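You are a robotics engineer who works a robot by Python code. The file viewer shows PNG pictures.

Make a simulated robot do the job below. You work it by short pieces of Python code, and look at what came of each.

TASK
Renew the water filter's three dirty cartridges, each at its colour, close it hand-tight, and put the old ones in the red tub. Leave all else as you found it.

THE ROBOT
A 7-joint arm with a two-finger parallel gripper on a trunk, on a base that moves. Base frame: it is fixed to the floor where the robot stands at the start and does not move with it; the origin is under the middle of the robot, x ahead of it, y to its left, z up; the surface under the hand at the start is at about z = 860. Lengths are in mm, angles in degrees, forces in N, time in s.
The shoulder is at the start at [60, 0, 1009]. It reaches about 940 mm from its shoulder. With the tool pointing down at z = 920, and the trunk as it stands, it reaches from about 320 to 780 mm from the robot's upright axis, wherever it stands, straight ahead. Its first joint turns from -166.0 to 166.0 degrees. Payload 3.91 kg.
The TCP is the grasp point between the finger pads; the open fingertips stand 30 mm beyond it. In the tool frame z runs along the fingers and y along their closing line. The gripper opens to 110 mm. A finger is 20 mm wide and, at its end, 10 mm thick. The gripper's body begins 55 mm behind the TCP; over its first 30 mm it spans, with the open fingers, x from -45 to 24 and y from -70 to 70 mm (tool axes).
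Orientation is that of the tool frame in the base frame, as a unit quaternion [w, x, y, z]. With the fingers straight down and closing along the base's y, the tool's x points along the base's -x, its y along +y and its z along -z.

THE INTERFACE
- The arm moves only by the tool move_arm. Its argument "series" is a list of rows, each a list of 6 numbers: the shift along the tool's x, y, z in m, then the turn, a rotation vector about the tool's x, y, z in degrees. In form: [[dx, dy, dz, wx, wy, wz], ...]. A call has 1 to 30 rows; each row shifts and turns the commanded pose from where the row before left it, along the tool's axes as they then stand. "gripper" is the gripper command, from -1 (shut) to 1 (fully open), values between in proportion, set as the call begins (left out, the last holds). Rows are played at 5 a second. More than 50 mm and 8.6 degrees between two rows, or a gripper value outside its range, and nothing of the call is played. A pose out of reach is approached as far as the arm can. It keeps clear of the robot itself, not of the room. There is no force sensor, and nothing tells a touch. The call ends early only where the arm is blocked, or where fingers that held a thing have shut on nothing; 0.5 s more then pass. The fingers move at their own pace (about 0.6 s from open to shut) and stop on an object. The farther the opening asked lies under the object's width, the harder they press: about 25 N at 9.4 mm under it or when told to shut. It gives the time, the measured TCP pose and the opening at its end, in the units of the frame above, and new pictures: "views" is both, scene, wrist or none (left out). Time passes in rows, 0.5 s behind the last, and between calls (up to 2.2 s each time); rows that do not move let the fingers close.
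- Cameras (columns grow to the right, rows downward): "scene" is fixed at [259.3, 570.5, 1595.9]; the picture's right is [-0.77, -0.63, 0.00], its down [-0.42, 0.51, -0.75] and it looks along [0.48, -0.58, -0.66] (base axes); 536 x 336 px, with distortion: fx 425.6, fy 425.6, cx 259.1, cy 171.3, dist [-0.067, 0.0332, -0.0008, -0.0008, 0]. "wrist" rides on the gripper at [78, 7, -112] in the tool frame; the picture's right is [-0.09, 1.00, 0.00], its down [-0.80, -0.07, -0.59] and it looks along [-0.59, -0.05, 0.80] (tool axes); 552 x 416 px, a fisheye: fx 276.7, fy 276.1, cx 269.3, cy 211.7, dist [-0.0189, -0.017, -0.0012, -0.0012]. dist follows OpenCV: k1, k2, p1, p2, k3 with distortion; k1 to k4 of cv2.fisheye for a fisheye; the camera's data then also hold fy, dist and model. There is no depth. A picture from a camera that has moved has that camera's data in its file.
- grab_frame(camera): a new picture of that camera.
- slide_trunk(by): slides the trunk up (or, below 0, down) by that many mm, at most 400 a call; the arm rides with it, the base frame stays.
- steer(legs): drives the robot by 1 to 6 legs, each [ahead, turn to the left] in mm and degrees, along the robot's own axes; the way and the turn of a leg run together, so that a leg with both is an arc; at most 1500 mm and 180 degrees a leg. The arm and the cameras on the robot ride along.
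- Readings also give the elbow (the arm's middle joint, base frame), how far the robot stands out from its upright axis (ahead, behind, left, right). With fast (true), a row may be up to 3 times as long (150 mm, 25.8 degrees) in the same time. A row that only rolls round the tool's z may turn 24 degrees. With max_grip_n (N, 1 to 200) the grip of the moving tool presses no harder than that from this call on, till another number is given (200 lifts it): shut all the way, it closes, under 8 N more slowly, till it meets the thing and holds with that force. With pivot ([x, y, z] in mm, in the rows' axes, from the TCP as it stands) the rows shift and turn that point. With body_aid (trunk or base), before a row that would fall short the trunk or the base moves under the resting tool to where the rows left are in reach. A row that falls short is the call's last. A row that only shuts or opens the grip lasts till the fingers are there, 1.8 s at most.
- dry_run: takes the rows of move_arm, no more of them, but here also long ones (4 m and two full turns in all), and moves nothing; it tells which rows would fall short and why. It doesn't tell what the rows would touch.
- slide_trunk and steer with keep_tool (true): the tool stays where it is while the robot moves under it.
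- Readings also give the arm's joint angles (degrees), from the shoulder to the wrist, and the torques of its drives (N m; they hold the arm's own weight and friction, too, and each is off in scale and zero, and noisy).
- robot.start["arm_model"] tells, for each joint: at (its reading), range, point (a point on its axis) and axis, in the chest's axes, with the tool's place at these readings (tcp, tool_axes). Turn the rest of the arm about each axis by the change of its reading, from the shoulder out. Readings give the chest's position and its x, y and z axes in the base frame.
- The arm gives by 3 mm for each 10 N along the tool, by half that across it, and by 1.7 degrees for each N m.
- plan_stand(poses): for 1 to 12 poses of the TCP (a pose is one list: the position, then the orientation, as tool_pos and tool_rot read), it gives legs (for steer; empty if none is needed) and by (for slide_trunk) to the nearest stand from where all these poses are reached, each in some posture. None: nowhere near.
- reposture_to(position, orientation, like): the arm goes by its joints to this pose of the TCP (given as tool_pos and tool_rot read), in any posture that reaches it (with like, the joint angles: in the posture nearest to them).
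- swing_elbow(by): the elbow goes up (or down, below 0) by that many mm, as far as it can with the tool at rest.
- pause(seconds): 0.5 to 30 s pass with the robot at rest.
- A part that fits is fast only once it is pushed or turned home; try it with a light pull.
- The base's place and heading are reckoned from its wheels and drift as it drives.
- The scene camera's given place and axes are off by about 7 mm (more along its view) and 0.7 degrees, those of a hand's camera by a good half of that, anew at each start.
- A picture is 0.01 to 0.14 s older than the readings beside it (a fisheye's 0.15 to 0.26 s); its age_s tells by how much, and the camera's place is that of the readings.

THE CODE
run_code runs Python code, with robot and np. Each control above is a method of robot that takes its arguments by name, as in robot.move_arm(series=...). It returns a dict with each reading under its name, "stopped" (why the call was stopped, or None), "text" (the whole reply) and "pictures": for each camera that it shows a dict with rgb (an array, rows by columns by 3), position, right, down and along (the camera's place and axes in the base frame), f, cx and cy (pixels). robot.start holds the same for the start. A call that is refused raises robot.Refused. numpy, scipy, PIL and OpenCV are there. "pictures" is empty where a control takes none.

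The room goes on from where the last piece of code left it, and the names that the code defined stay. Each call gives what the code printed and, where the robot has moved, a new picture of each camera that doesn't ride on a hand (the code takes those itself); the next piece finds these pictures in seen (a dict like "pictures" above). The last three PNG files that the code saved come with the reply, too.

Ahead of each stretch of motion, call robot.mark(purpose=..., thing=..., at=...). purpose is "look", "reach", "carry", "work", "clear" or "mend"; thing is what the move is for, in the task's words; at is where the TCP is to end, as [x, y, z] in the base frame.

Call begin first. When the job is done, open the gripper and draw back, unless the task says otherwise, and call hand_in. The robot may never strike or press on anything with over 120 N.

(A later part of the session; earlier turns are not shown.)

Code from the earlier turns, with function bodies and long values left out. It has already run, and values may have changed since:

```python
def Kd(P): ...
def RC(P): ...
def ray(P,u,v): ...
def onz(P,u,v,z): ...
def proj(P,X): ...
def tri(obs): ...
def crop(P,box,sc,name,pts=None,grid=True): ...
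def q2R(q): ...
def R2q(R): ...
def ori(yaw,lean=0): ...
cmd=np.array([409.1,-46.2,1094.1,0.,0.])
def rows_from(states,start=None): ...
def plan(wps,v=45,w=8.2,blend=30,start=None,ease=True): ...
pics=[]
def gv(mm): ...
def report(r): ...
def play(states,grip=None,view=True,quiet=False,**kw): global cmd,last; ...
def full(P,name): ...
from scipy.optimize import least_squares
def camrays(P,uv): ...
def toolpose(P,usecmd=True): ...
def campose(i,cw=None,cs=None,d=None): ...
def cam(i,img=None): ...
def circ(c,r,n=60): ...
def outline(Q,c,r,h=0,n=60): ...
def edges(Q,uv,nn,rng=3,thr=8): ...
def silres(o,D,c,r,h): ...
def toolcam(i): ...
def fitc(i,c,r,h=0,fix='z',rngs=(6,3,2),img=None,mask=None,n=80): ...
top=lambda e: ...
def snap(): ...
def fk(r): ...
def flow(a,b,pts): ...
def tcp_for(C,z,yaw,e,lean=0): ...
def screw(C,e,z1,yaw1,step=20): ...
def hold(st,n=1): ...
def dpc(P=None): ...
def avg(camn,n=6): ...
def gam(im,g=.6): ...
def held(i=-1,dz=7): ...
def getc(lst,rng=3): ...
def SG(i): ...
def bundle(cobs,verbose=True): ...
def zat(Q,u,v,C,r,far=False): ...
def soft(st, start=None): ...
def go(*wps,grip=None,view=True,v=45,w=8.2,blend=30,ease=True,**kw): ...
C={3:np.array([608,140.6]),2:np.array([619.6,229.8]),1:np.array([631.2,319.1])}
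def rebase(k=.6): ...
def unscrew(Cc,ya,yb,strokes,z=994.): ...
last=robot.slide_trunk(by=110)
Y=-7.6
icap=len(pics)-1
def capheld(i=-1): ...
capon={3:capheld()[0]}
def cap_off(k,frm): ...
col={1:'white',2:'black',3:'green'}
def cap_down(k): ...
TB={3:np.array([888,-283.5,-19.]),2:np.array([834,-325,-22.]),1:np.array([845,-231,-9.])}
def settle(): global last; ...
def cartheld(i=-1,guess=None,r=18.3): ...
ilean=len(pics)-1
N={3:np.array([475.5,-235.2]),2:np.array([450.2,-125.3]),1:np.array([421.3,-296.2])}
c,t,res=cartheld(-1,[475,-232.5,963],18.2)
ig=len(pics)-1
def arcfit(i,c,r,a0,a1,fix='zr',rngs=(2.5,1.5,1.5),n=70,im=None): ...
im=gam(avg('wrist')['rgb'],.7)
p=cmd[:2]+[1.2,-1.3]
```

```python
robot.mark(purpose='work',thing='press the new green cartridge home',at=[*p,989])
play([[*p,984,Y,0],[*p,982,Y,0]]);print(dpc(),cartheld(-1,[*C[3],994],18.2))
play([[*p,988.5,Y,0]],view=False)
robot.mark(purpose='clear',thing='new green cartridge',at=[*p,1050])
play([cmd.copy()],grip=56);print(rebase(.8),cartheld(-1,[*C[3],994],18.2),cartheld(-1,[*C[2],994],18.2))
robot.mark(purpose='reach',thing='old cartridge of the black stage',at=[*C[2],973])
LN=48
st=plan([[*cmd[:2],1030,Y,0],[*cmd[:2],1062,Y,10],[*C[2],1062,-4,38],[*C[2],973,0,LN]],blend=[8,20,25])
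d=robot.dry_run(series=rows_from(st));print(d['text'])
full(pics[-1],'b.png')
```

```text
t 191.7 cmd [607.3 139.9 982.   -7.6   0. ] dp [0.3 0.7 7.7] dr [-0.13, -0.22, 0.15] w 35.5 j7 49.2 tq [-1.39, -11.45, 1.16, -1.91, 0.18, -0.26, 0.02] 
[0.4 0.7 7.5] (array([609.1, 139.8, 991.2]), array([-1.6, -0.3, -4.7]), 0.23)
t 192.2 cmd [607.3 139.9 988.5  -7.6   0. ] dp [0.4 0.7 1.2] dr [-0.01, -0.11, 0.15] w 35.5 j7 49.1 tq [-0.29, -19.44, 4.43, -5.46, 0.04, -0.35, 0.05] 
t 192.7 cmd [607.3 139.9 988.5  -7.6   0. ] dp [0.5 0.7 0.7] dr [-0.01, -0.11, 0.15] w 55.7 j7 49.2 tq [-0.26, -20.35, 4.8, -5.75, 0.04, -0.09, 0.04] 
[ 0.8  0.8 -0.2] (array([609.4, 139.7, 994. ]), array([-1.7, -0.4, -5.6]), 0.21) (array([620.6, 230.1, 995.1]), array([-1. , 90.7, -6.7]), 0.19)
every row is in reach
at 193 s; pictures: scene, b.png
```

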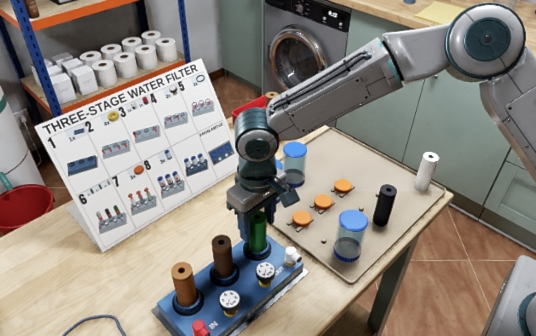

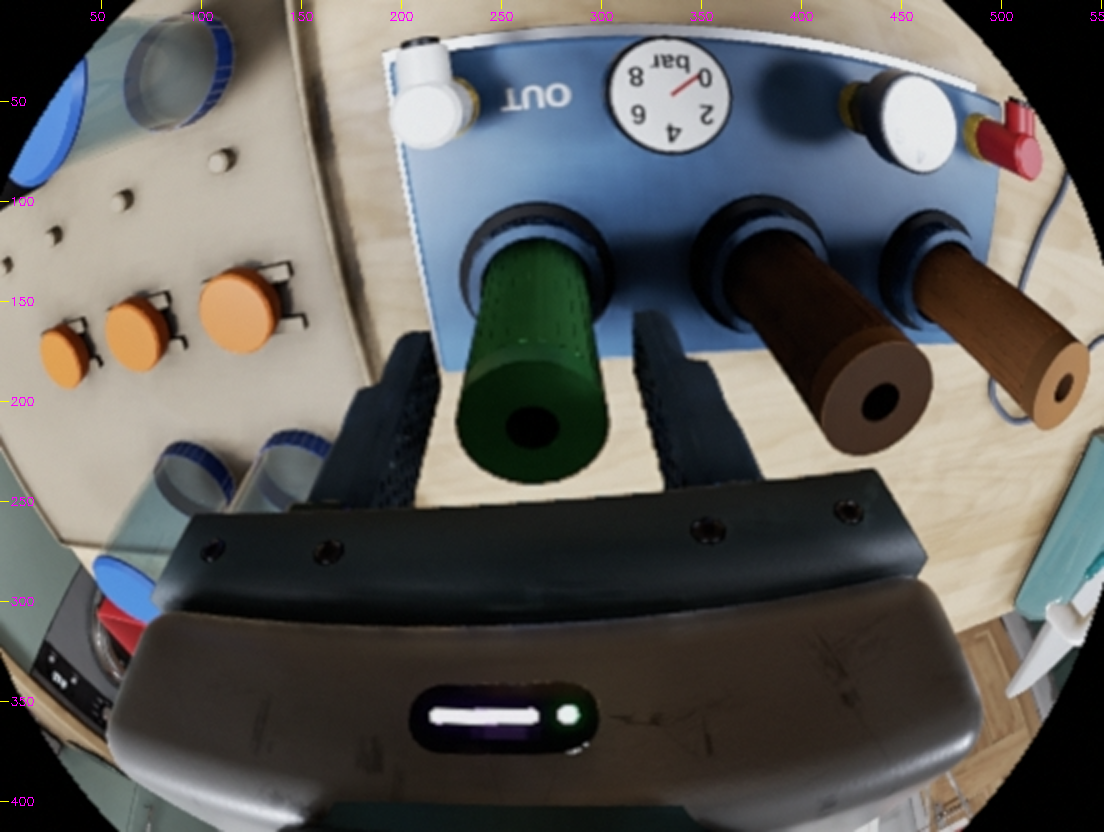

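```python
def back(p,yaw,d=10): return np.array(p[:2],float)-d*np.array([np.cos(np.radians(yaw)),np.sin(np.radians(yaw))])
LN=45;p=back(C[2],0)
robot.mark(purpose='reach',thing='old cartridge of the black stage',at=[*p,983])
go([*cmd[:2],1030,Y,0],[*cmd[:2],1062,Y,10],[*p,1062,-4,36],[*p,983,0,LN],blend=[8,20,25]);print(rebase(.8),last['joint angles'])
play([cmd.copy()],grip=0);print(dpc());zg=cmd[2]+dpc()[2]
TB[2]=np.array([833.3,-317.4,-32]);q=back(TB[2],-32)
robot.mark(purpose='carry',thing='old cartridge of the black stage, to the red tub',at=[*q,955])
x,y,z=cmd[:3]
play([[x,y,z+2.5,0,LN]]);print(dpc())
go([x,y,1035,0,LN],v=18)
st=plan([[x,y,1135,-4,LN],[700,0,1125,-22,LN],[*q,1085,-32,LN],[*q,1020,-32,LN]],blend=[35,60,35])
print(robot.dry_run(series=rows_from(st))['text'])
full(pics[-1],'b.png')
```

```text
t 195.4 cmd [609.9 230.1 983.    0.   45. ] dp [ 0.3 -1.5 -0.6] dr [-0.03, 0.44, 0.36] w 55.7 j7 127.3 tq [-0.83, -18.63, 2.06, -5.72, -0.39, 0.57, 0.1] 
[ 0.1 -1.7 -1.4] [-10.7, 37.7, 23.5, 113.3, -112.2, 33.4, 127.3]
t 196.0 cmd [610.  228.7 981.9   0.   45. ] dp [0.1 0.1 1. ] dr [0.38, -0.03, 0.28] w 34.8 j7 128.4 tq [-0.24, -17.96, 1.8, -5.32, -0.35, 0.48, 0.1] 
[-0.3 -0.   0.8]
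t 196.6 cmd [610.  228.7 984.4   0.   45. ] dp [-0.5 -0.9  0.5] dr [0.27, -0.13, 0.24] w 34.8 j7 127.7 tq [-0.84, -18.74, 1.71, -6.33, -0.49, 0.53, 0.09] 
[ 0.  -0.5  1. ]
t 198.0 cmd [ 610.   228.7 1035.     0.    45. ] dp [-2.2  1.8  1. ] dr [0.27, -0.13, 0.24] w 34.8 j7 116.9 tq [-0.68, -17.66, 1.5, -6.65, -0.48, 0.46, 0.12] 
every row is in reach
at 198 s; pictures: scene, b.png
```

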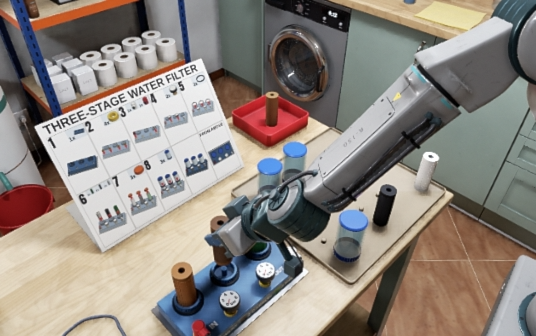

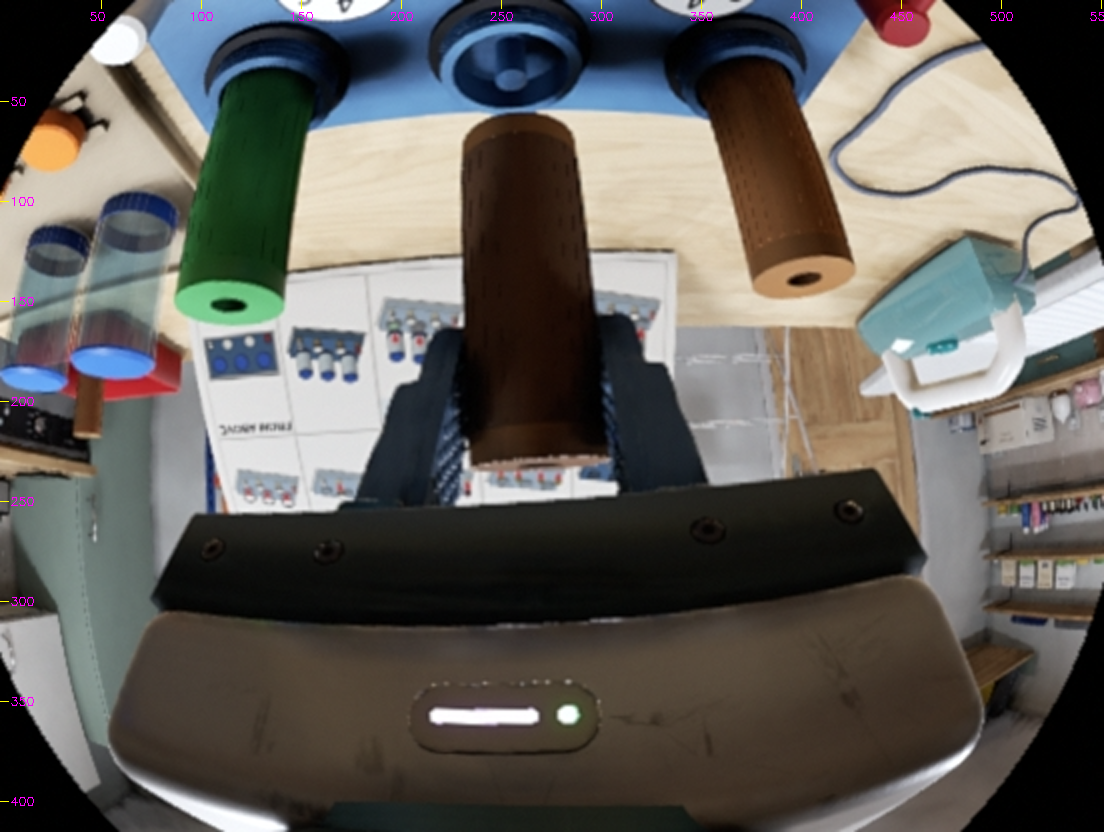

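```python
go([x,y,1135,-4,LN],[700,0,1125,-22,LN],[*q,1085,-32,LN],[*q,1035,-32,LN],blend=[35,60,30],v=42);print(rebase(.8),last['joint angles'],last['chest position'])
tc=np.array([891,-273]);tu=np.array([.987,-.158]);tv=np.array([.158,.987])
rim=[[*(tc+a*tu+b*tv),904] for a in np.linspace(-84,84,18) for b in np.linspace(-84,84,18) if max(abs(a),abs(b))>83]
crop(gam(pics[-1]['rgb']),(0,0,552,270),2.5,'a.png',proj(cam(-1),np.vstack([rim,circ([890,-279,966],18,16),circ([*TB[2][:2],866],18,16)])))
crop(gam(avg('scene')['rgb'],.7),(222,40,332,155),8,'c.png',proj(cam('s'),np.vstack([rim,circ([890,-279,966],18,16),circ([*TB[2][:2],904],18,16)])))
```

```text
t 202.6 cmd [ 824.8 -312.1 1035.   -32.    45. ] dp [ 1.4 -0.5  0.8] dr [-0.2, 0.08, 0.38] w 34.5 j7 44.6 tq [-0.93, -28.07, 2.43, -8.37, -0.4, -0.72, 0.09] 
[ 2.4 -0.5  0.1] [31.1, 61.8, 26.3, 52.9, -56.7, 31.1, 44.6] [0.1, -0.3, 1119.1]
at 203 s; pictures: scene, a.png, c.png
```

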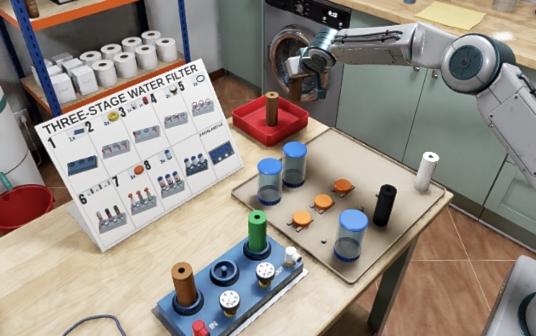

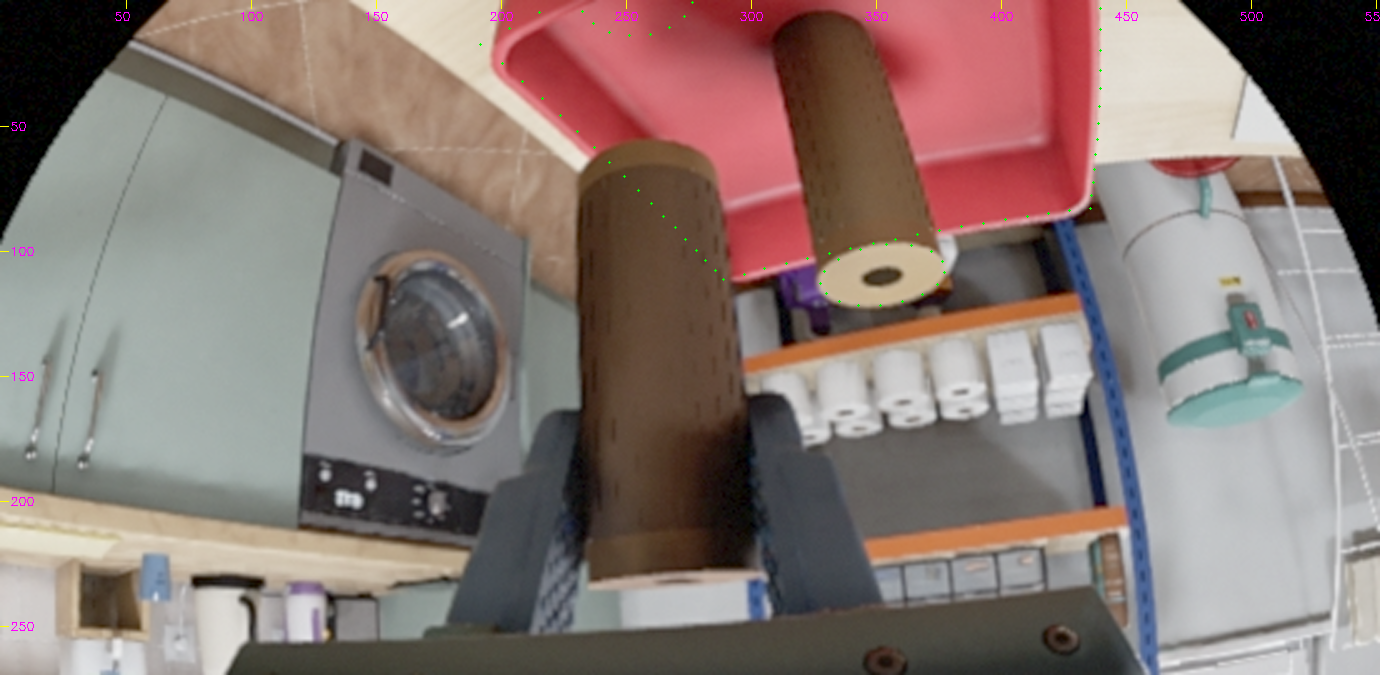

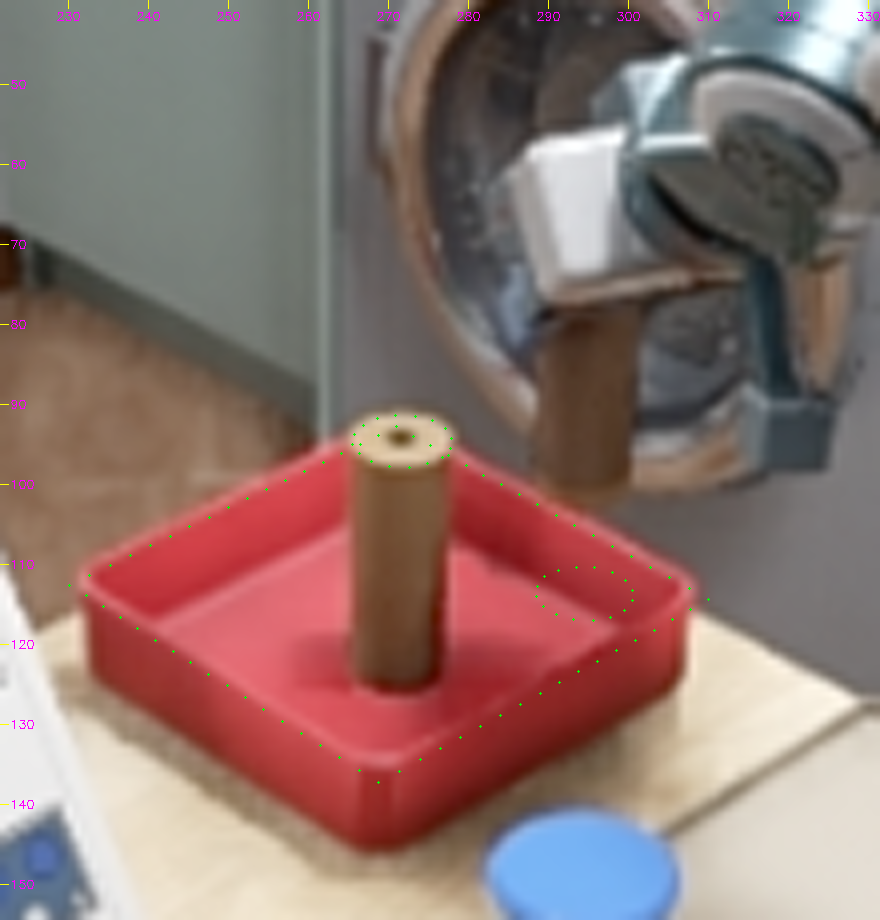

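```python
q=q+[3,0]
go([*q,1000,-32,LN],[*q,954,-32,LN],v=12,blend=5);print(dpc(),last['joint angles'],last['chest position'])
crop(gam(pics[-1]['rgb']),(0,0,552,270),2.5,'a.png',proj(cam(-1),np.vstack([rim,circ([890,-279,966],18,16)])))
```

```text
t 205.9 cmd [ 827.8 -312.1  954.   -32.    45. ] dp [-2.4  1.1  0. ] dr [-0.27, -0.01, 0.49] w 34.5 j7 52.3 tq [-0.6, -27.21, 2.13, -8.5, -0.19, -0.44, 0.01] 
[-2.   1.5 -0.2] [28.2, 66.9, 18.9, 54.3, -59.6, 23.4, 52.3] [-0.0, -0.3, 1119.1]
at 206 s; pictures: scene, a.png
```

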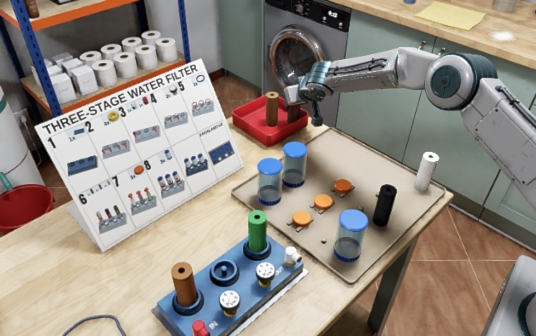

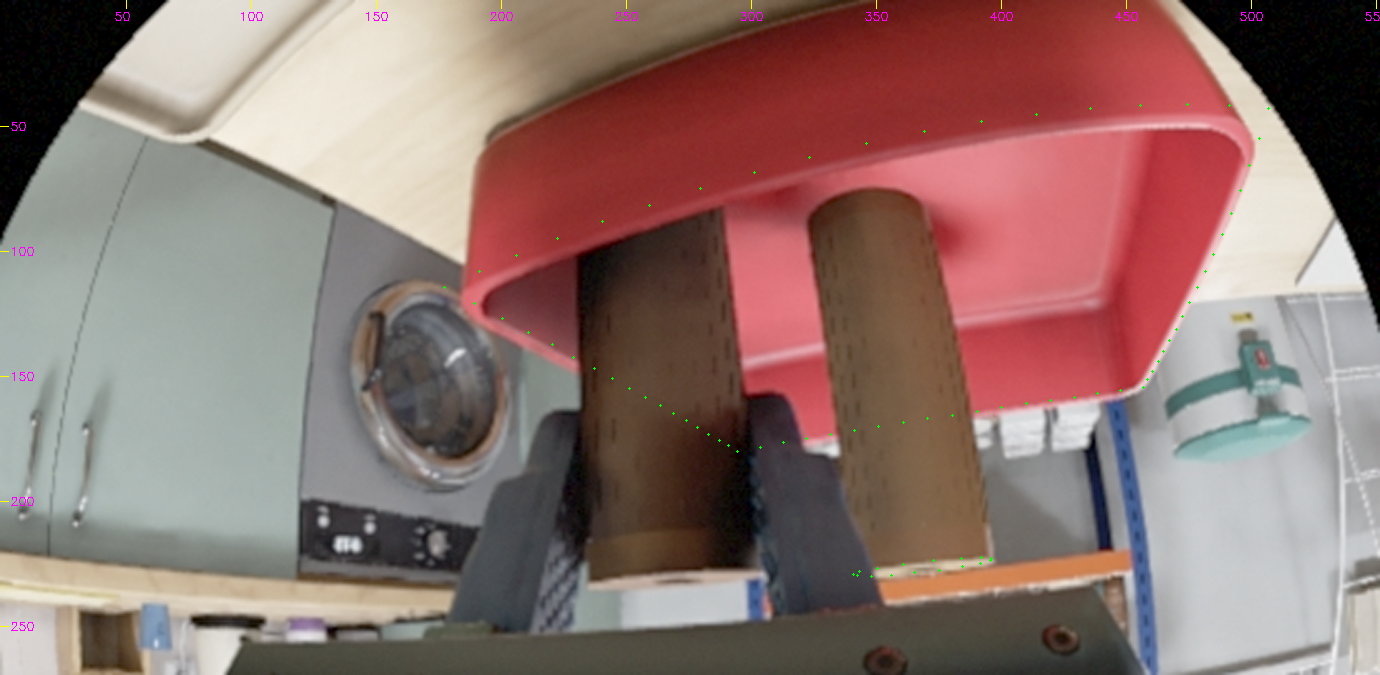

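```python
robot.mark(purpose='clear',thing='old cartridge of the black stage',at=[*back(q,-32,45),1000])
play([cmd.copy()],grip=50);print(rebase(.8))
robot.mark(purpose='reach',thing='new black cartridge',at=[*N[2],958])
go([*back(cmd,-32,48),1003,-32,LN],[730,-262,1055,-28,36],[580,-190,1062,-15,8],[*N[2],1055,Y,0],[*N[2],1005,Y,0],blend=[20,40,50,22],v=42);print(rebase(.8),last['joint angles'])
c,t,res=cartheld(-1,[*N[2],963],18.2);print(c,t,res)
full(pics[-1],'b.png')
```

```text
t 206.9 cmd [ 827.8 -312.1  954.   -32.    45. ] dp [-2.3  1.1 -0.2] dr [-0.27, -0.01, 0.49] w 49.7 j7 52.2 tq [-0.76, -27.26, 1.51, -8.16, -0.24, -0.52, 0.1] 
[-1.9  1.5 -0.4]
t 210.7 cmd [ 450.3 -122.4 1005.    -7.6    0. ] dp [-1.  -1.   1.4] dr [-0.11, 0.01, 0.15] w 49.7 j7 20.5 tq [-0.78, -12.67, 2.93, -5.12, -0.04, -0.03, 0.09] 
[-1.1 -0.7  0.7] [60.4, 28.7, 51.8, 122.6, -33.2, 43.7, 20.5]
[ 451.9 -123.   960.9] [-2.2  0.2 44.5] 0.19
at 211 s; pictures: scene, b.png
```

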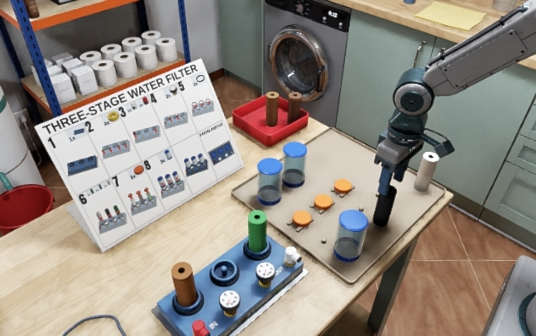

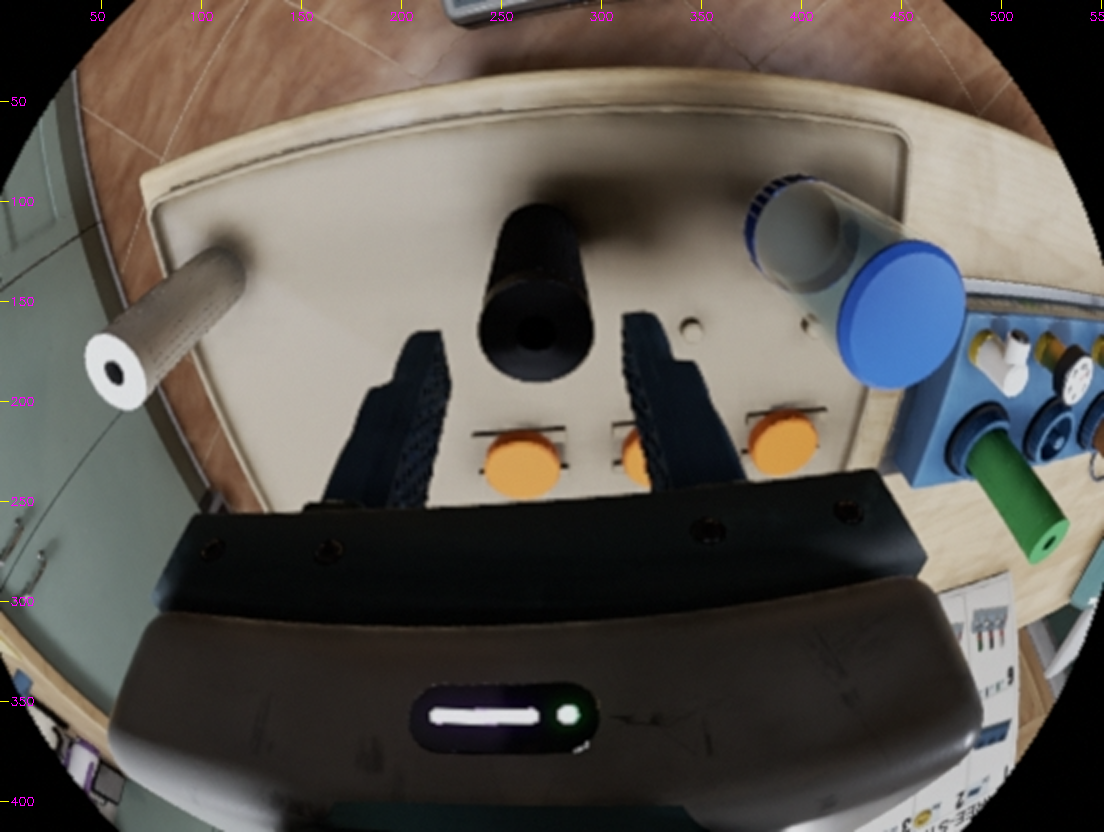

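```python
def new_pick(k):
    global tg,ig
    go([*N[k],985,Y,0],[*N[k],958,Y,0],v=18,blend=8,view=False)
    play([cmd.copy()],grip=0);rebase(.7);ig=len(pics)-1
    pics[ig]['rgb']=gam(avg('wrist')['rgb'],.6 if k==2 else 1)
    c,tg,res=cartheld(-1,[*N[k],963],18.2);print(c,tg,res,'bottom',arcfit(ig,[*c[:2],864],18.1,-70,70))
    robot.mark(purpose='carry',thing='new %s cartridge, onto the %s stage'%(col[k],col[k]),at=[*C[k],989])
    p=tcp_for(C[k],0,Y,(tg[0]+1,0))[:2]
    go([*cmd[:2],1122,Y,0],[*p,1122,Y,0],[*p,1025,Y,0],blend=[35,28],view=False);settle();print(rebase(.9))
    pics[-1]['rgb']=gam(avg('wrist')['rgb'],.6 if k==2 else .8)
    ct=cartheld(-1,[*C[k],cmd[2]+5],18.2);print('top',ct)
    print('boss inner',arcfit(-1,[*C[k],911],19.9,-90,90,'z'))
    print('boss outer',arcfit(-1,[*(C[k]+[.8,0]),911],25.2,-110,110,'z'))
    print('oring outer',arcfit(-1,[*(C[k]+[.8,0]),897],30,-110,110,'z'))
    zb=pics[-1]['pose'][0][2]-(pics[ig]['pose'][0][2]-864)
    b=arcfit(-1,[*ct[0][:2],zb],18.1,-70,70);print('bottom',b)
    crop(pics[-1],(200,80,340,250),6,'b.png',proj(cam(-1),np.vstack([circ(b[0],18.1,30),circ(ct[0],18.2,30)])))
new_pick(2)
```

```text
t 212.1 cmd [ 450.3 -122.4  958.    -7.6    0. ] dp [ 0.6 -1.4 -0.5] dr [-0.11, 0.01, 0.15] w 49.7 j7 25.6 tq [-0.77, -15.02, 2.93, -4.36, 0.05, 0.01, 0.07] 
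t 212.6 cmd [ 450.3 -122.4  958.    -7.6    0. ] dp [ 0.5 -1.4 -0.4] dr [-0.11, 0.01, 0.15] w 35.2 j7 25.6 tq [-1.17, -14.68, 2.57, -4.66, -0.03, 0.02, 0.1] 
[ 451.9 -123.8  961.5] [-1.1 -0.4 -3.7] 0.26 bottom (array([ 451., -123.,  864.]), 18.1, 0.11, 46)
t 216.5 cmd [ 619.8  230.1 1025.    -7.6    0. ] dp [-2.   0.6 -0.2] dr [-0.11, 0.01, 0.15] w 35.2 j7 54.3 tq [-0.62, -21.81, 4.61, -6.96, 0.04, -0.05, 0.1] 
[-1.7  1.3 -0.3]
top (array([ 620. ,  230.3, 1028.2]), array([-1.3, -0.4, -3.4]), 0.23)
boss inner (array([620.1, 229.4, 911. ]), 19.73, 0.11, 59)
boss outer (array([621.1, 229.5, 911. ]), 25.31, 0.11, 69)
oring outer (array([621. , 229.5, 897. ]), 29.87, 0.13, 70)
bottom (array([618.7, 230.9, 931. ]), 18.1, 0.29, 45)
at 217 s; pictures: scene, b.png
```

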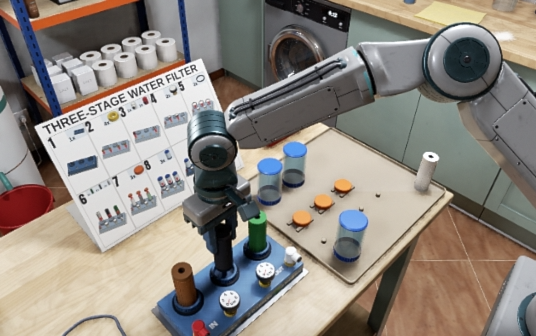

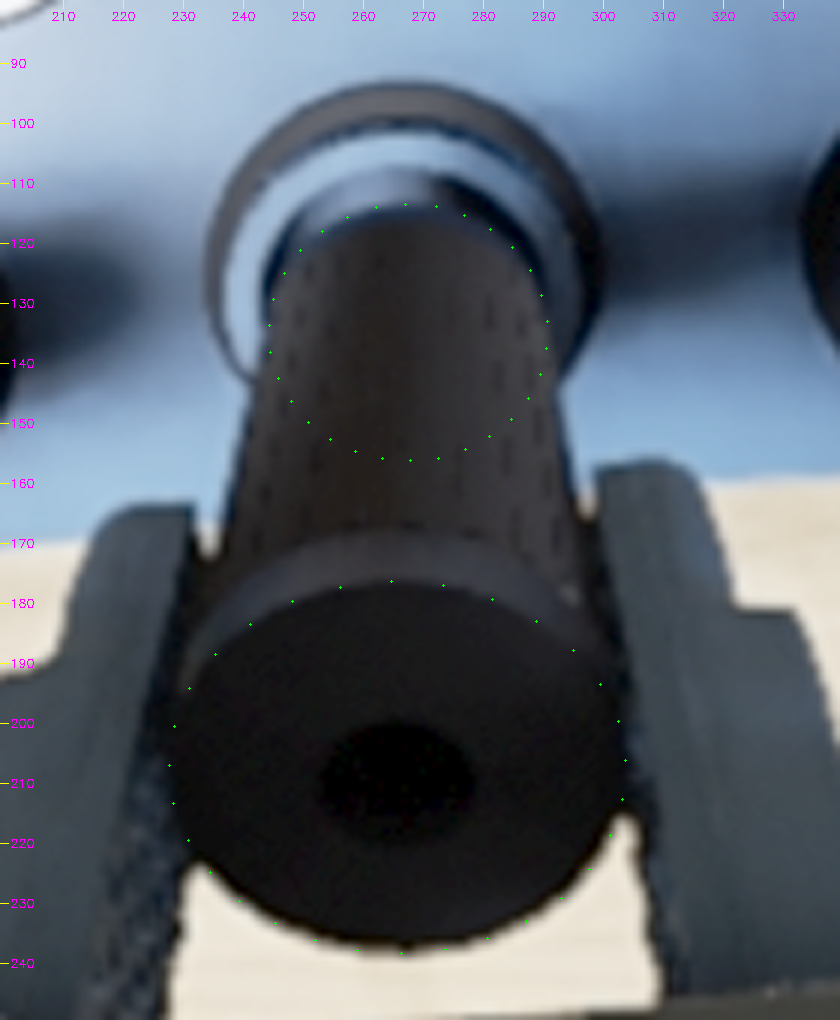

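```python
def new_seat(k,d):
    p=cmd[:2]+d
    robot.mark(purpose='carry',thing='new %s cartridge, onto the %s stage'%(col[k],col[k]),at=[*p,989])
    play([[*p,z,Y,0] for z in (1021,1016,1012,1008,1004,1000)]);print(dpc())
    if dpc()[2]>3:return False
    robot.mark(purpose='work',thing='press the new %s cartridge home'%col[k],at=[*p,989])
    play([[*p,z,Y,0] for z in (995,991,987,984)]);print(dpc());zc=cmd[2]+dpc()[2]
    if zc>991.5:return False
    play([[*p,zc-1,Y,0]],view=False)
    robot.mark(purpose='clear',thing='new %s cartridge'%col[k],at=[*p,1050])
    play([cmd.copy()],grip=56);print(rebase(.8));return True
print(new_seat(2,[1.3,-1.3]))
pics[-1]['rgb']=gam(avg('wrist')['rgb'],.7)
print([cartheld(-1,[*C[k],994],18.2) for k in (1,2,3)])
full(pics[-1],'b.png')
```

```text
t 218.4 cmd [ 619.6  230.  1000.    -7.6    0. ] dp [-0.2 -1.2  1.4] dr [-0.02, -0.23, 0.15] w 35.2 j7 54.8 tq [-0.24, -22.47, 4.97, -5.41, 0.29, 0.26, 0.05] 
[ 0.1 -0.9  0.6]
t 219.4 cmd [619.6 230.  984.   -7.6   0. ] dp [0.4 1.  5.6] dr [-0.02, -0.23, 0.15] w 35.2 j7 55.0 tq [-1.53, -17.53, 3.41, -3.82, 0.33, -0.02, 0.05] 
[-0.3 -0.2  4.9]
t 219.8 cmd [619.6 230.  987.9  -7.6   0. ] dp [0.6 1.3 1.6] dr [-0.23, 0.02, 0.03] w 35.2 j7 55.0 tq [-2.3, -22.09, 5.25, -5.19, 0.45, -0.12, 0.12] 
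t 220.5 cmd [619.6 230.  987.9  -7.6   0. ] dp [-1.1  2.1 -0.1] dr [0.24, 0.21, 0.15] w 56.0 j7 54.8 tq [-0.44, -21.73, 4.93, -6.61, 0.07, 0.07, 0.03] 
[-1.   1.3  0.3]
True
[(array([632.4, 320. , 993.6]), array([-1.6, 90.2, -5.3]), 0.2), (array([621.2, 230.3, 991.7]), array([-2.2, -0.1, -3.6]), 0.18), (array([608.2, 141.2, 994.7]), array([ -0.9, -90.2,  -6.7]), 0.29)]
at 221 s; pictures: scene, b.png
```

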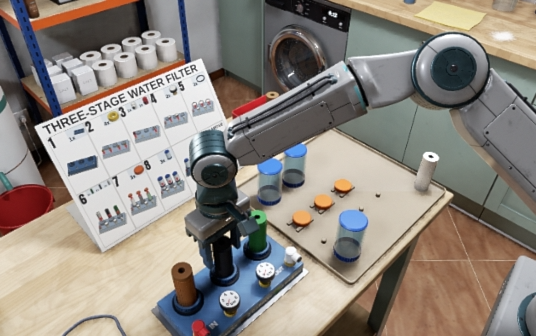

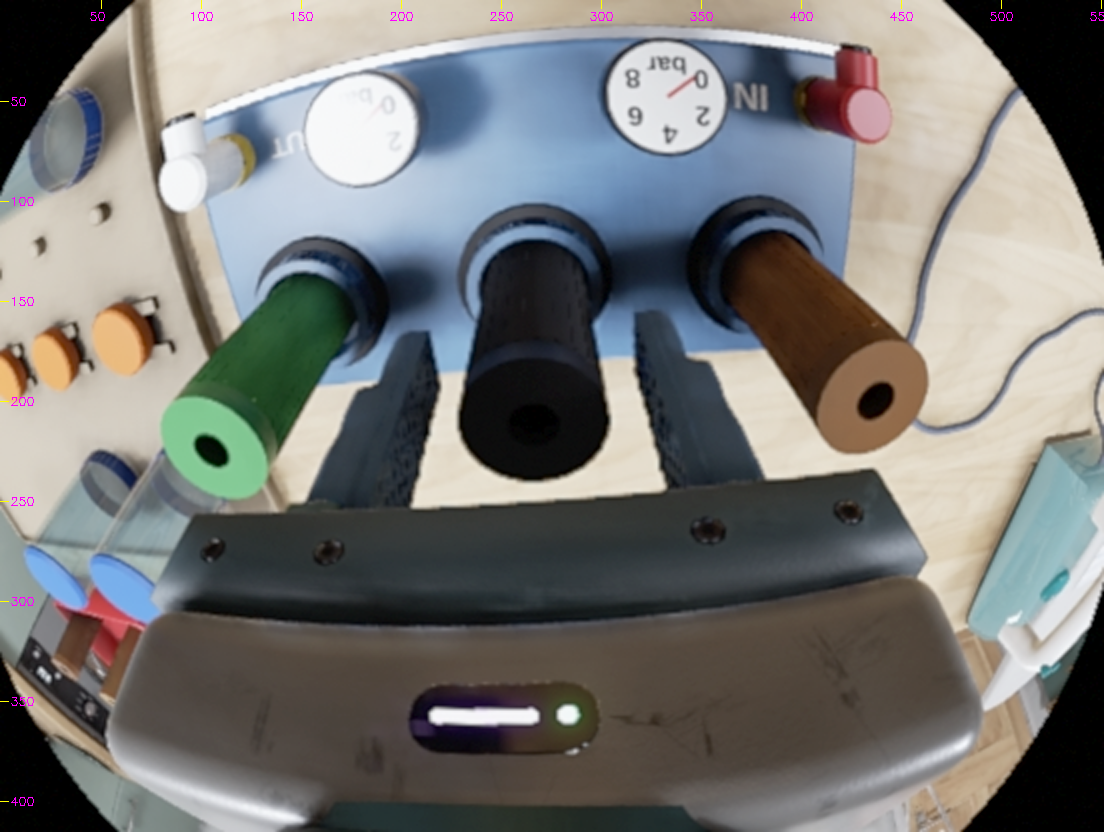

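```python
LN=41;p=back(C[1],4)
robot.mark(purpose='reach',thing='old cartridge of the white stage',at=[*p,983])
go([*cmd[:2],1030,Y,0],[*cmd[:2],1062,Y,9],[*p,1062,-1,33],[*p,983,4,LN],blend=[8,20,25]);print(rebase(.8),last['joint angles'])
play([cmd.copy()],grip=0);print(dpc());zg=cmd[2]+dpc()[2]
TB[1]=np.array([851.5,-216,-7]);q=back(TB[1],-7)
robot.mark(purpose='carry',thing='old cartridge of the white stage, to the red tub',at=[*q,954])
x,y,z=cmd[:3]
st=np.vstack([[x,y,z+dz,4,LN] for dz in (4,13,28)]);st=np.vstack([st,plan([[x,y,1140,0,LN],[690,60,1130,-12,LN],[*q,1100,-7,LN],[*q,1035,-7,LN]],blend=[35,60,30],v=42,start=st[-1])[1:]])
d=robot.dry_run(series=rows_from(st[:30]));print(d['text'],len(st),np.linalg.norm(np.diff(st[:,:3],axis=0),axis=1))
if d['text'].startswith('every'):
    play(soft(st));print(rebase(.8),last['joint angles'],last['chest position'])
crop(gam(pics[-1]['rgb']),(0,0,552,270),2.5,'a.png',proj(cam(-1),np.vstack([rim,circ([890,-279,966],18,16),circ([*TB[1][:2],866],18,16)])))
crop(gam(avg('scene')['rgb'],.7),(222,40,332,155),8,'c.png',proj(cam('s'),np.vstack([rim,circ([890,-279,966],18,16),circ([*TB[1][:2],904],18,16)])))
```

```text
t 223.0 cmd [622.  317.8 983.    4.   41. ] dp [ 0.1 -0.3  0. ] dr [-0.11, -0.12, 0.24] w 56.0 j7 107.5 tq [-0.77, -20.5, 2.35, -6.65, -0.3, 0.33, 0.03] 
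[ 0.6 -1.3 -0.8] [-17.3, 43.2, 25.2, 100.1, -93.6, 33.7, 107.5]
t 224.4 cmd [622.5 316.8 982.3   4.   41. ] dp [-0.3  0.9  0.8] dr [-0.01, -0.01, 0.28] w 34.6 j7 107.3 tq [0.19, -20.3, 1.25, -6.32, -0.43, 0.47, 0.03] 
[1.1 0.7 1.4]
every row is in reach 23 [ 9.  15.  41.8 39.8 38.8 38.5 39.8 39.8 39.8 39.8 39.8 39.8 39.8 39.8
 39.8 39.8 39.8 39.8 39.7 33.6 23.9 12. ]
t 230.6 cmd [ 841.6 -214.8 1035.    -7.    41. ] dp [1.4 0.6 1.1] dr [-0.15, -0.18, -0.16] w 34.6 j7 14.6 tq [-0.43, -26.06, 4.91, -7.51, -0.02, -0.73, 0.04] 
[1.9 0.  0.7] [34.8, 63.9, 43.6, 55.0, -50.1, 33.4, 14.6] [0.4, 1.3, 1117.9]
at 231 s; pictures: scene, a.png, c.png
```

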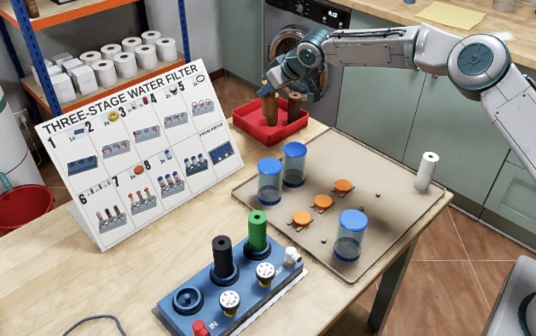

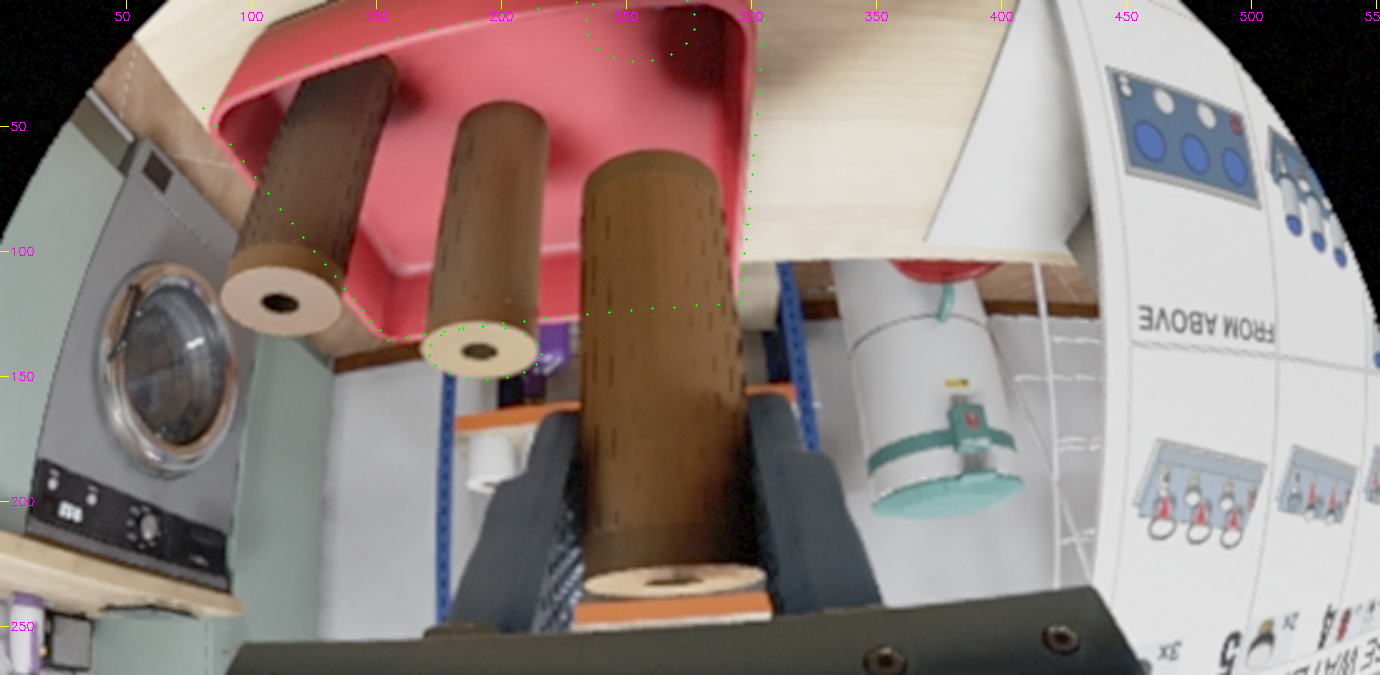

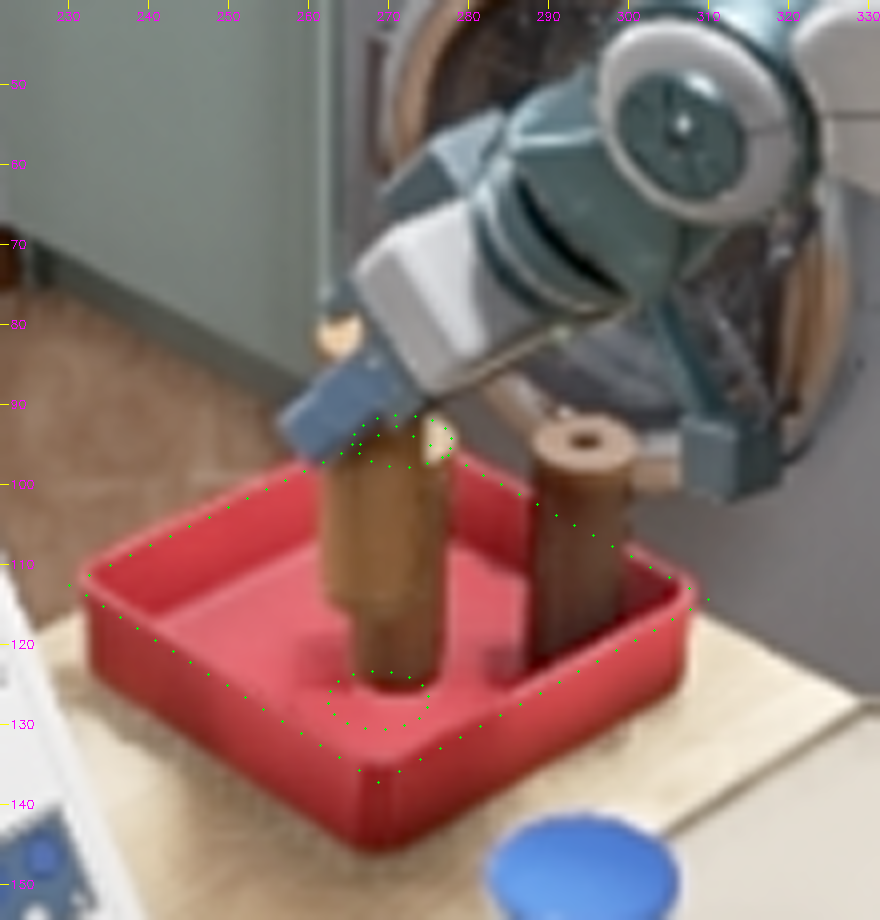

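```python
q=q+[0,-4]
go([*q,1000,-7,LN],[*q,zg-29.5,-7,LN],v=12,blend=5);print(zg,dpc(),last['joint angles'],last['chest position'])
crop(gam(pics[-1]['rgb']),(0,0,552,270),2.5,'a.png',proj(cam(-1),np.vstack([rim,circ([890,-279,966],18,16)])))
```

```text
t 233.6 cmd [ 841.6 -218.8  954.3   -7.    41. ] dp [-0.5  0.9  1.1] dr [-0.01, -0.19, -0.22] w 34.6 j7 18.4 tq [-1.16, -26.72, 4.13, -6.78, -0.17, -0.76, 0.12] 
983.7540415674999 [-0.2  0.5  0.7] [34.2, 69.3, 39.7, 56.7, -54.1, 25.8, 18.4] [0.6, 1.2, 1117.9]
at 234 s; pictures: scene, a.png
```

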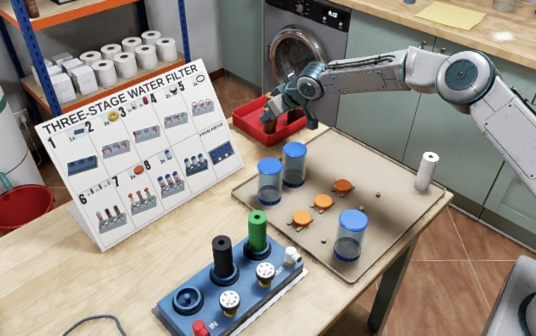

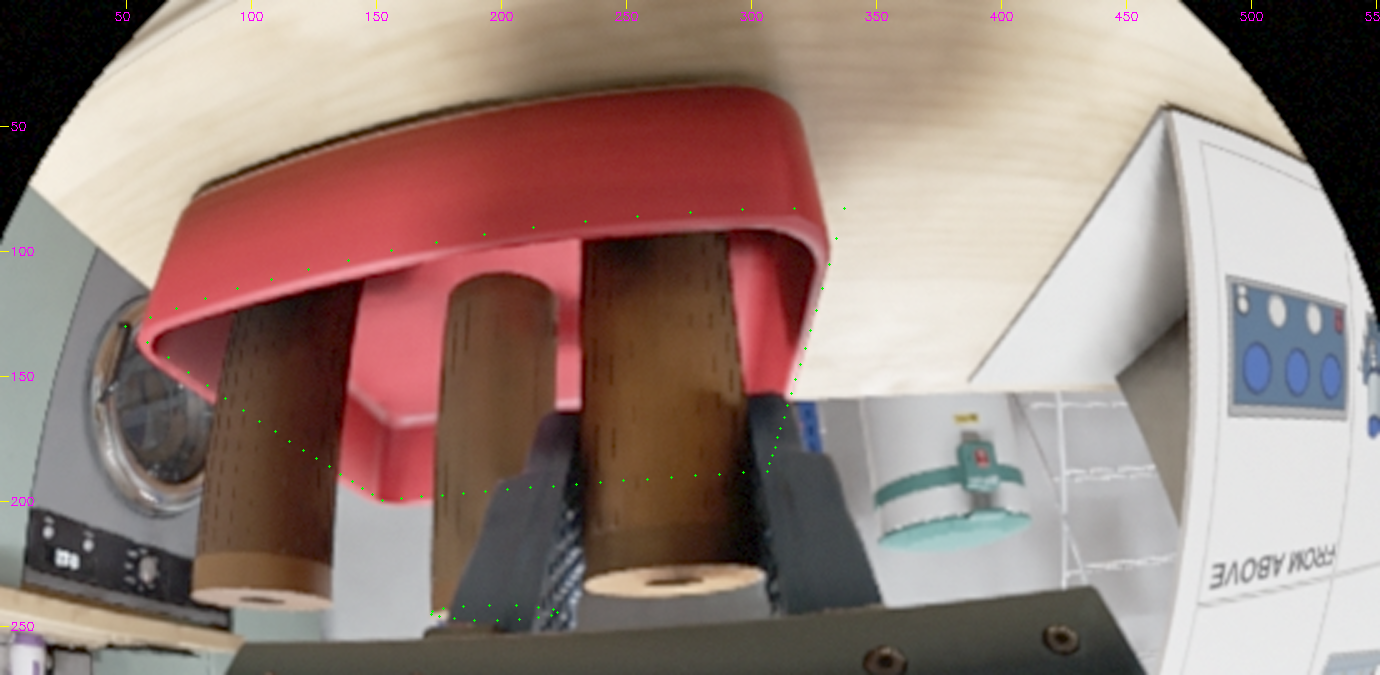

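```python
play([cmd+[0,0,-1.5,0,0]],view=False)
robot.mark(purpose='clear',thing='old cartridge of the white stage',at=[*back(q,-7,45),1003])
play([cmd.copy()],grip=51);print(rebase(.8))
robot.mark(purpose='reach',thing='new white cartridge',at=[*N[1],958])
go([*back(cmd,-7,44),1005,-7,LN],[730,-225,1055,-12,32],[580,-258,1062,-12,8],[*N[1],1055,Y,0],[*N[1],1005,Y,0],blend=[20,40,50,22],v=42);print(rebase(.8),last['joint angles'])
c,t,res=cartheld(-1,[*N[1],963],18.3);print(c,t,res)
full(pics[-1],'a.png')
if np.linalg.norm(c[:2]-N[1])<3.5:
    N[1]=(N[1]+c[:2])/2;new_pick(1)
```

```text
t 236.5 cmd [ 841.6 -218.8  952.8   -7.    41. ] dp [-0.4  1.1  2.3] dr [-0.01, -0.19, -0.22] w 34.6 j7 18.5 tq [-0.96, -26.11, 3.94, -6.1, -0.13, -0.65, 0.12] 
t 237.2 cmd [ 841.6 -218.8  952.8   -7.    41. ] dp [ 0.7  0.3 -0.8] dr [-0.15, -0.18, -0.16] w 51.8 j7 18.6 tq [-0.64, -26.67, 4.63, -7.08, -0.05, -0.62, 0.03] 
[ 0.4  0.1 -0.7]
t 241.1 cmd [ 420.6 -293.  1005.    -7.6    0. ] dp [ 0.6 -0.4  1.9] dr [0.0, 0.0, 0.26] w 51.8 j7 -0.7 tq [-0.92, -15.72, 3.52, -5.24, -0.03, -0.05, 0.11] 
[ 0.6 -0.8  1.1] [77.8, 35.9, 50.3, 111.4, -36.1, 49.9, -0.7]
[ 420.3 -292.1  961.3] [ 0.9  1.2 44.4] 0.2
t 242.6 cmd [ 420.4 -292.6  958.    -7.6    0. ] dp [-2.  -0.5  1.2] dr [0.01, 0.11, 0.26] w 51.8 j7 2.7 tq [-0.69, -17.0, 3.69, -4.99, -0.04, -0.03, 0.09] 
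t 243.6 cmd [ 420.4 -292.6  958.    -7.6    0. ] dp [-2.3 -0.5  1. ] dr [0.01, 0.11, 0.26] w 34.7 j7 2.7 tq [-1.02, -16.69, 3.61, -5.02, -0.1, -0.14, 0.11] 
[ 419.1 -292.7  963.4] [ 0.6 -0.2 -5.2] 0.24 bottom (array([ 418.9, -292.8,  864. ]), 18.1, 0.12, 38)
t 248.5 cmd [ 633.6  318.3 1025.    -7.6    0. ] dp [-3.  -0.7  0.2] dr [0.0, 0.0, 0.26] w 34.7 j7 57.2 tq [-0.33, -24.59, 4.84, -6.41, 0.12, 0.0, 0.03] 
[-2.7 -0.6 -0. ]
top (array([ 632. ,  317.7, 1029.5]), array([-0.1, -0.3, -4.5]), 0.22)
boss inner (array([633.3, 318.4, 911. ]), 20.13, 0.11, 56)
boss outer (array([633.7, 318.2, 911. ]), 25.27, 0.11, 73)
oring outer (array([633.7, 318.4, 897. ]), 30.0, 0.26, 68)
bottom (array([630.9, 318.1, 930.8]), 18.1, 0.12, 46)
at 249 s; pictures: scene, a.png, b.png
```

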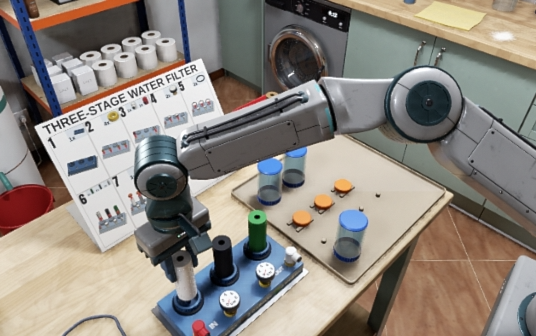

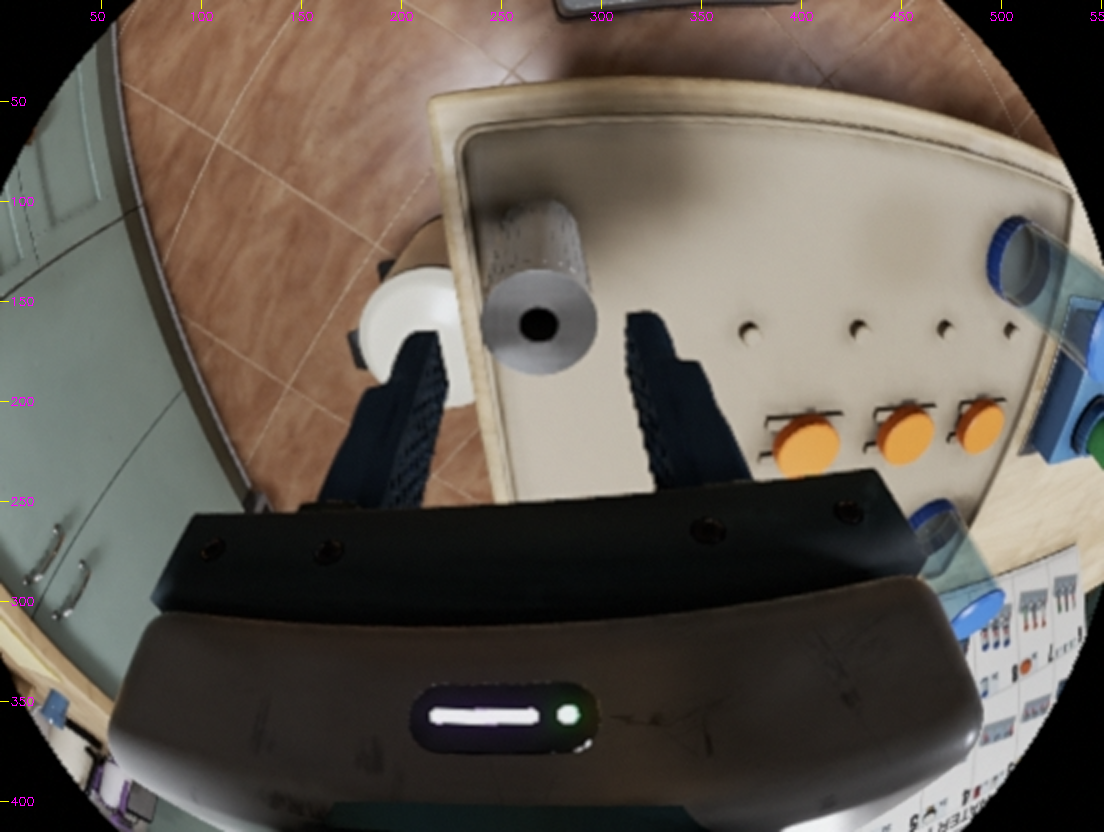

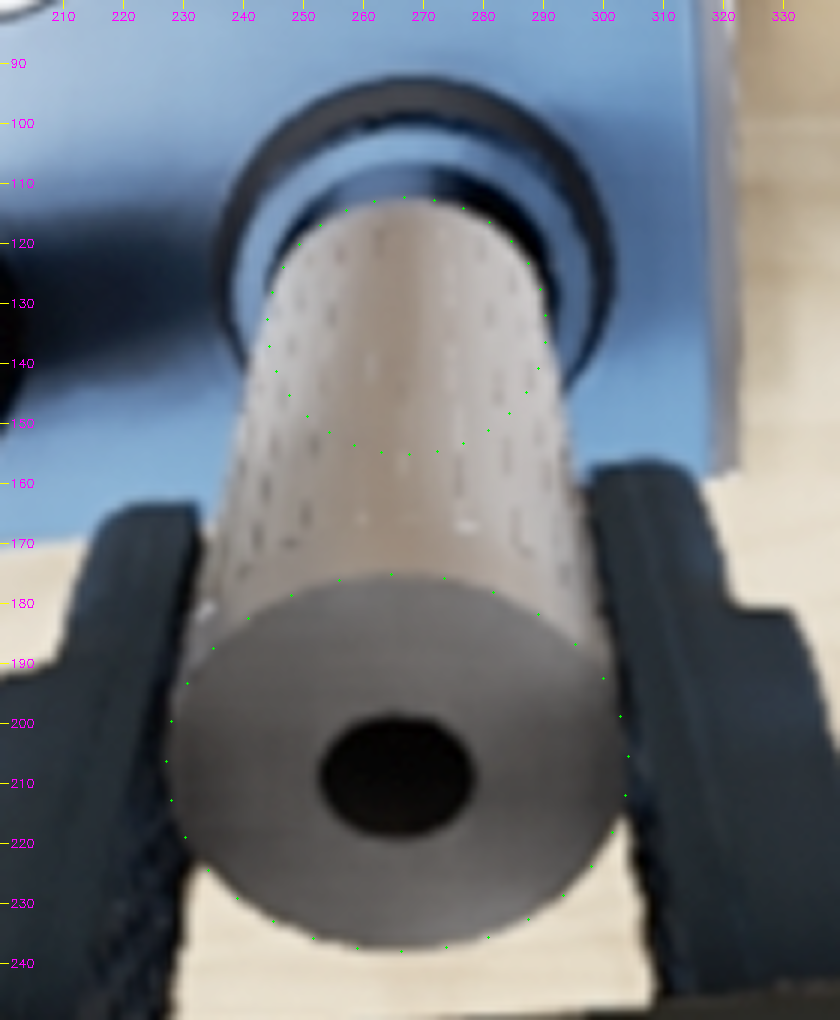

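```python
print(new_seat(1,[2.1,.3]))
pics[-1]['rgb']=gam(avg('wrist')['rgb'],.8)
print([cartheld(-1,[*C[k],994],18.2) for k in (1,2)])
full(pics[-1],'b.png');print(capon)
```

```text
t 250.5 cmd [ 633.2  318.1 1000.    -7.6    0. ] dp [ 0.6  1.  -0.2] dr [0.01, 0.11, 0.26] w 34.7 j7 57.3 tq [-0.32, -24.92, 4.79, -6.26, -0.01, 0.0, 0.04] 
[ 1.   0.7 -0.5]
t 251.4 cmd [633.2 318.1 984.   -7.6   0. ] dp [0.3 2.1 6.1] dr [0.12, 0.11, 0.26] w 34.7 j7 57.4 tq [-0.47, -17.02, 1.91, -3.58, -0.27, -0.31, 0.1] 
[0.6 1.7 5.5]
t 251.8 cmd [633.2 318.1 988.5  -7.6   0. ] dp [0.4 2.1 1.7] dr [0.01, 0.11, 0.26] w 34.7 j7 57.3 tq [0.24, -22.38, 3.35, -5.29, -0.15, -0.03, 0.02] 
t 252.4 cmd [633.2 318.1 988.5  -7.6   0. ] dp [ 0.8  0.6 -1.3] dr [0.01, 0.11, 0.15] w 55.6 j7 57.3 tq [-0.64, -24.85, 4.37, -5.92, 0.0, -0.08, 0.11] 
[ 1.2  0.6 -1.7]
True
[(array([633.5, 318.7, 993.4]), array([ 0.4,  0.2, -5.9]), 0.19), (array([619.8, 229.2, 994.3]), array([  2.3, -90.3,  -6.8]), 0.26)]
{3: array([ 573.4, -162. ,  879.9]), 2: array([583.2, -83. , 879.9]), 1: array([593.4,  -5.1, 879.7])}
at 252 s; pictures: scene, b.png
```

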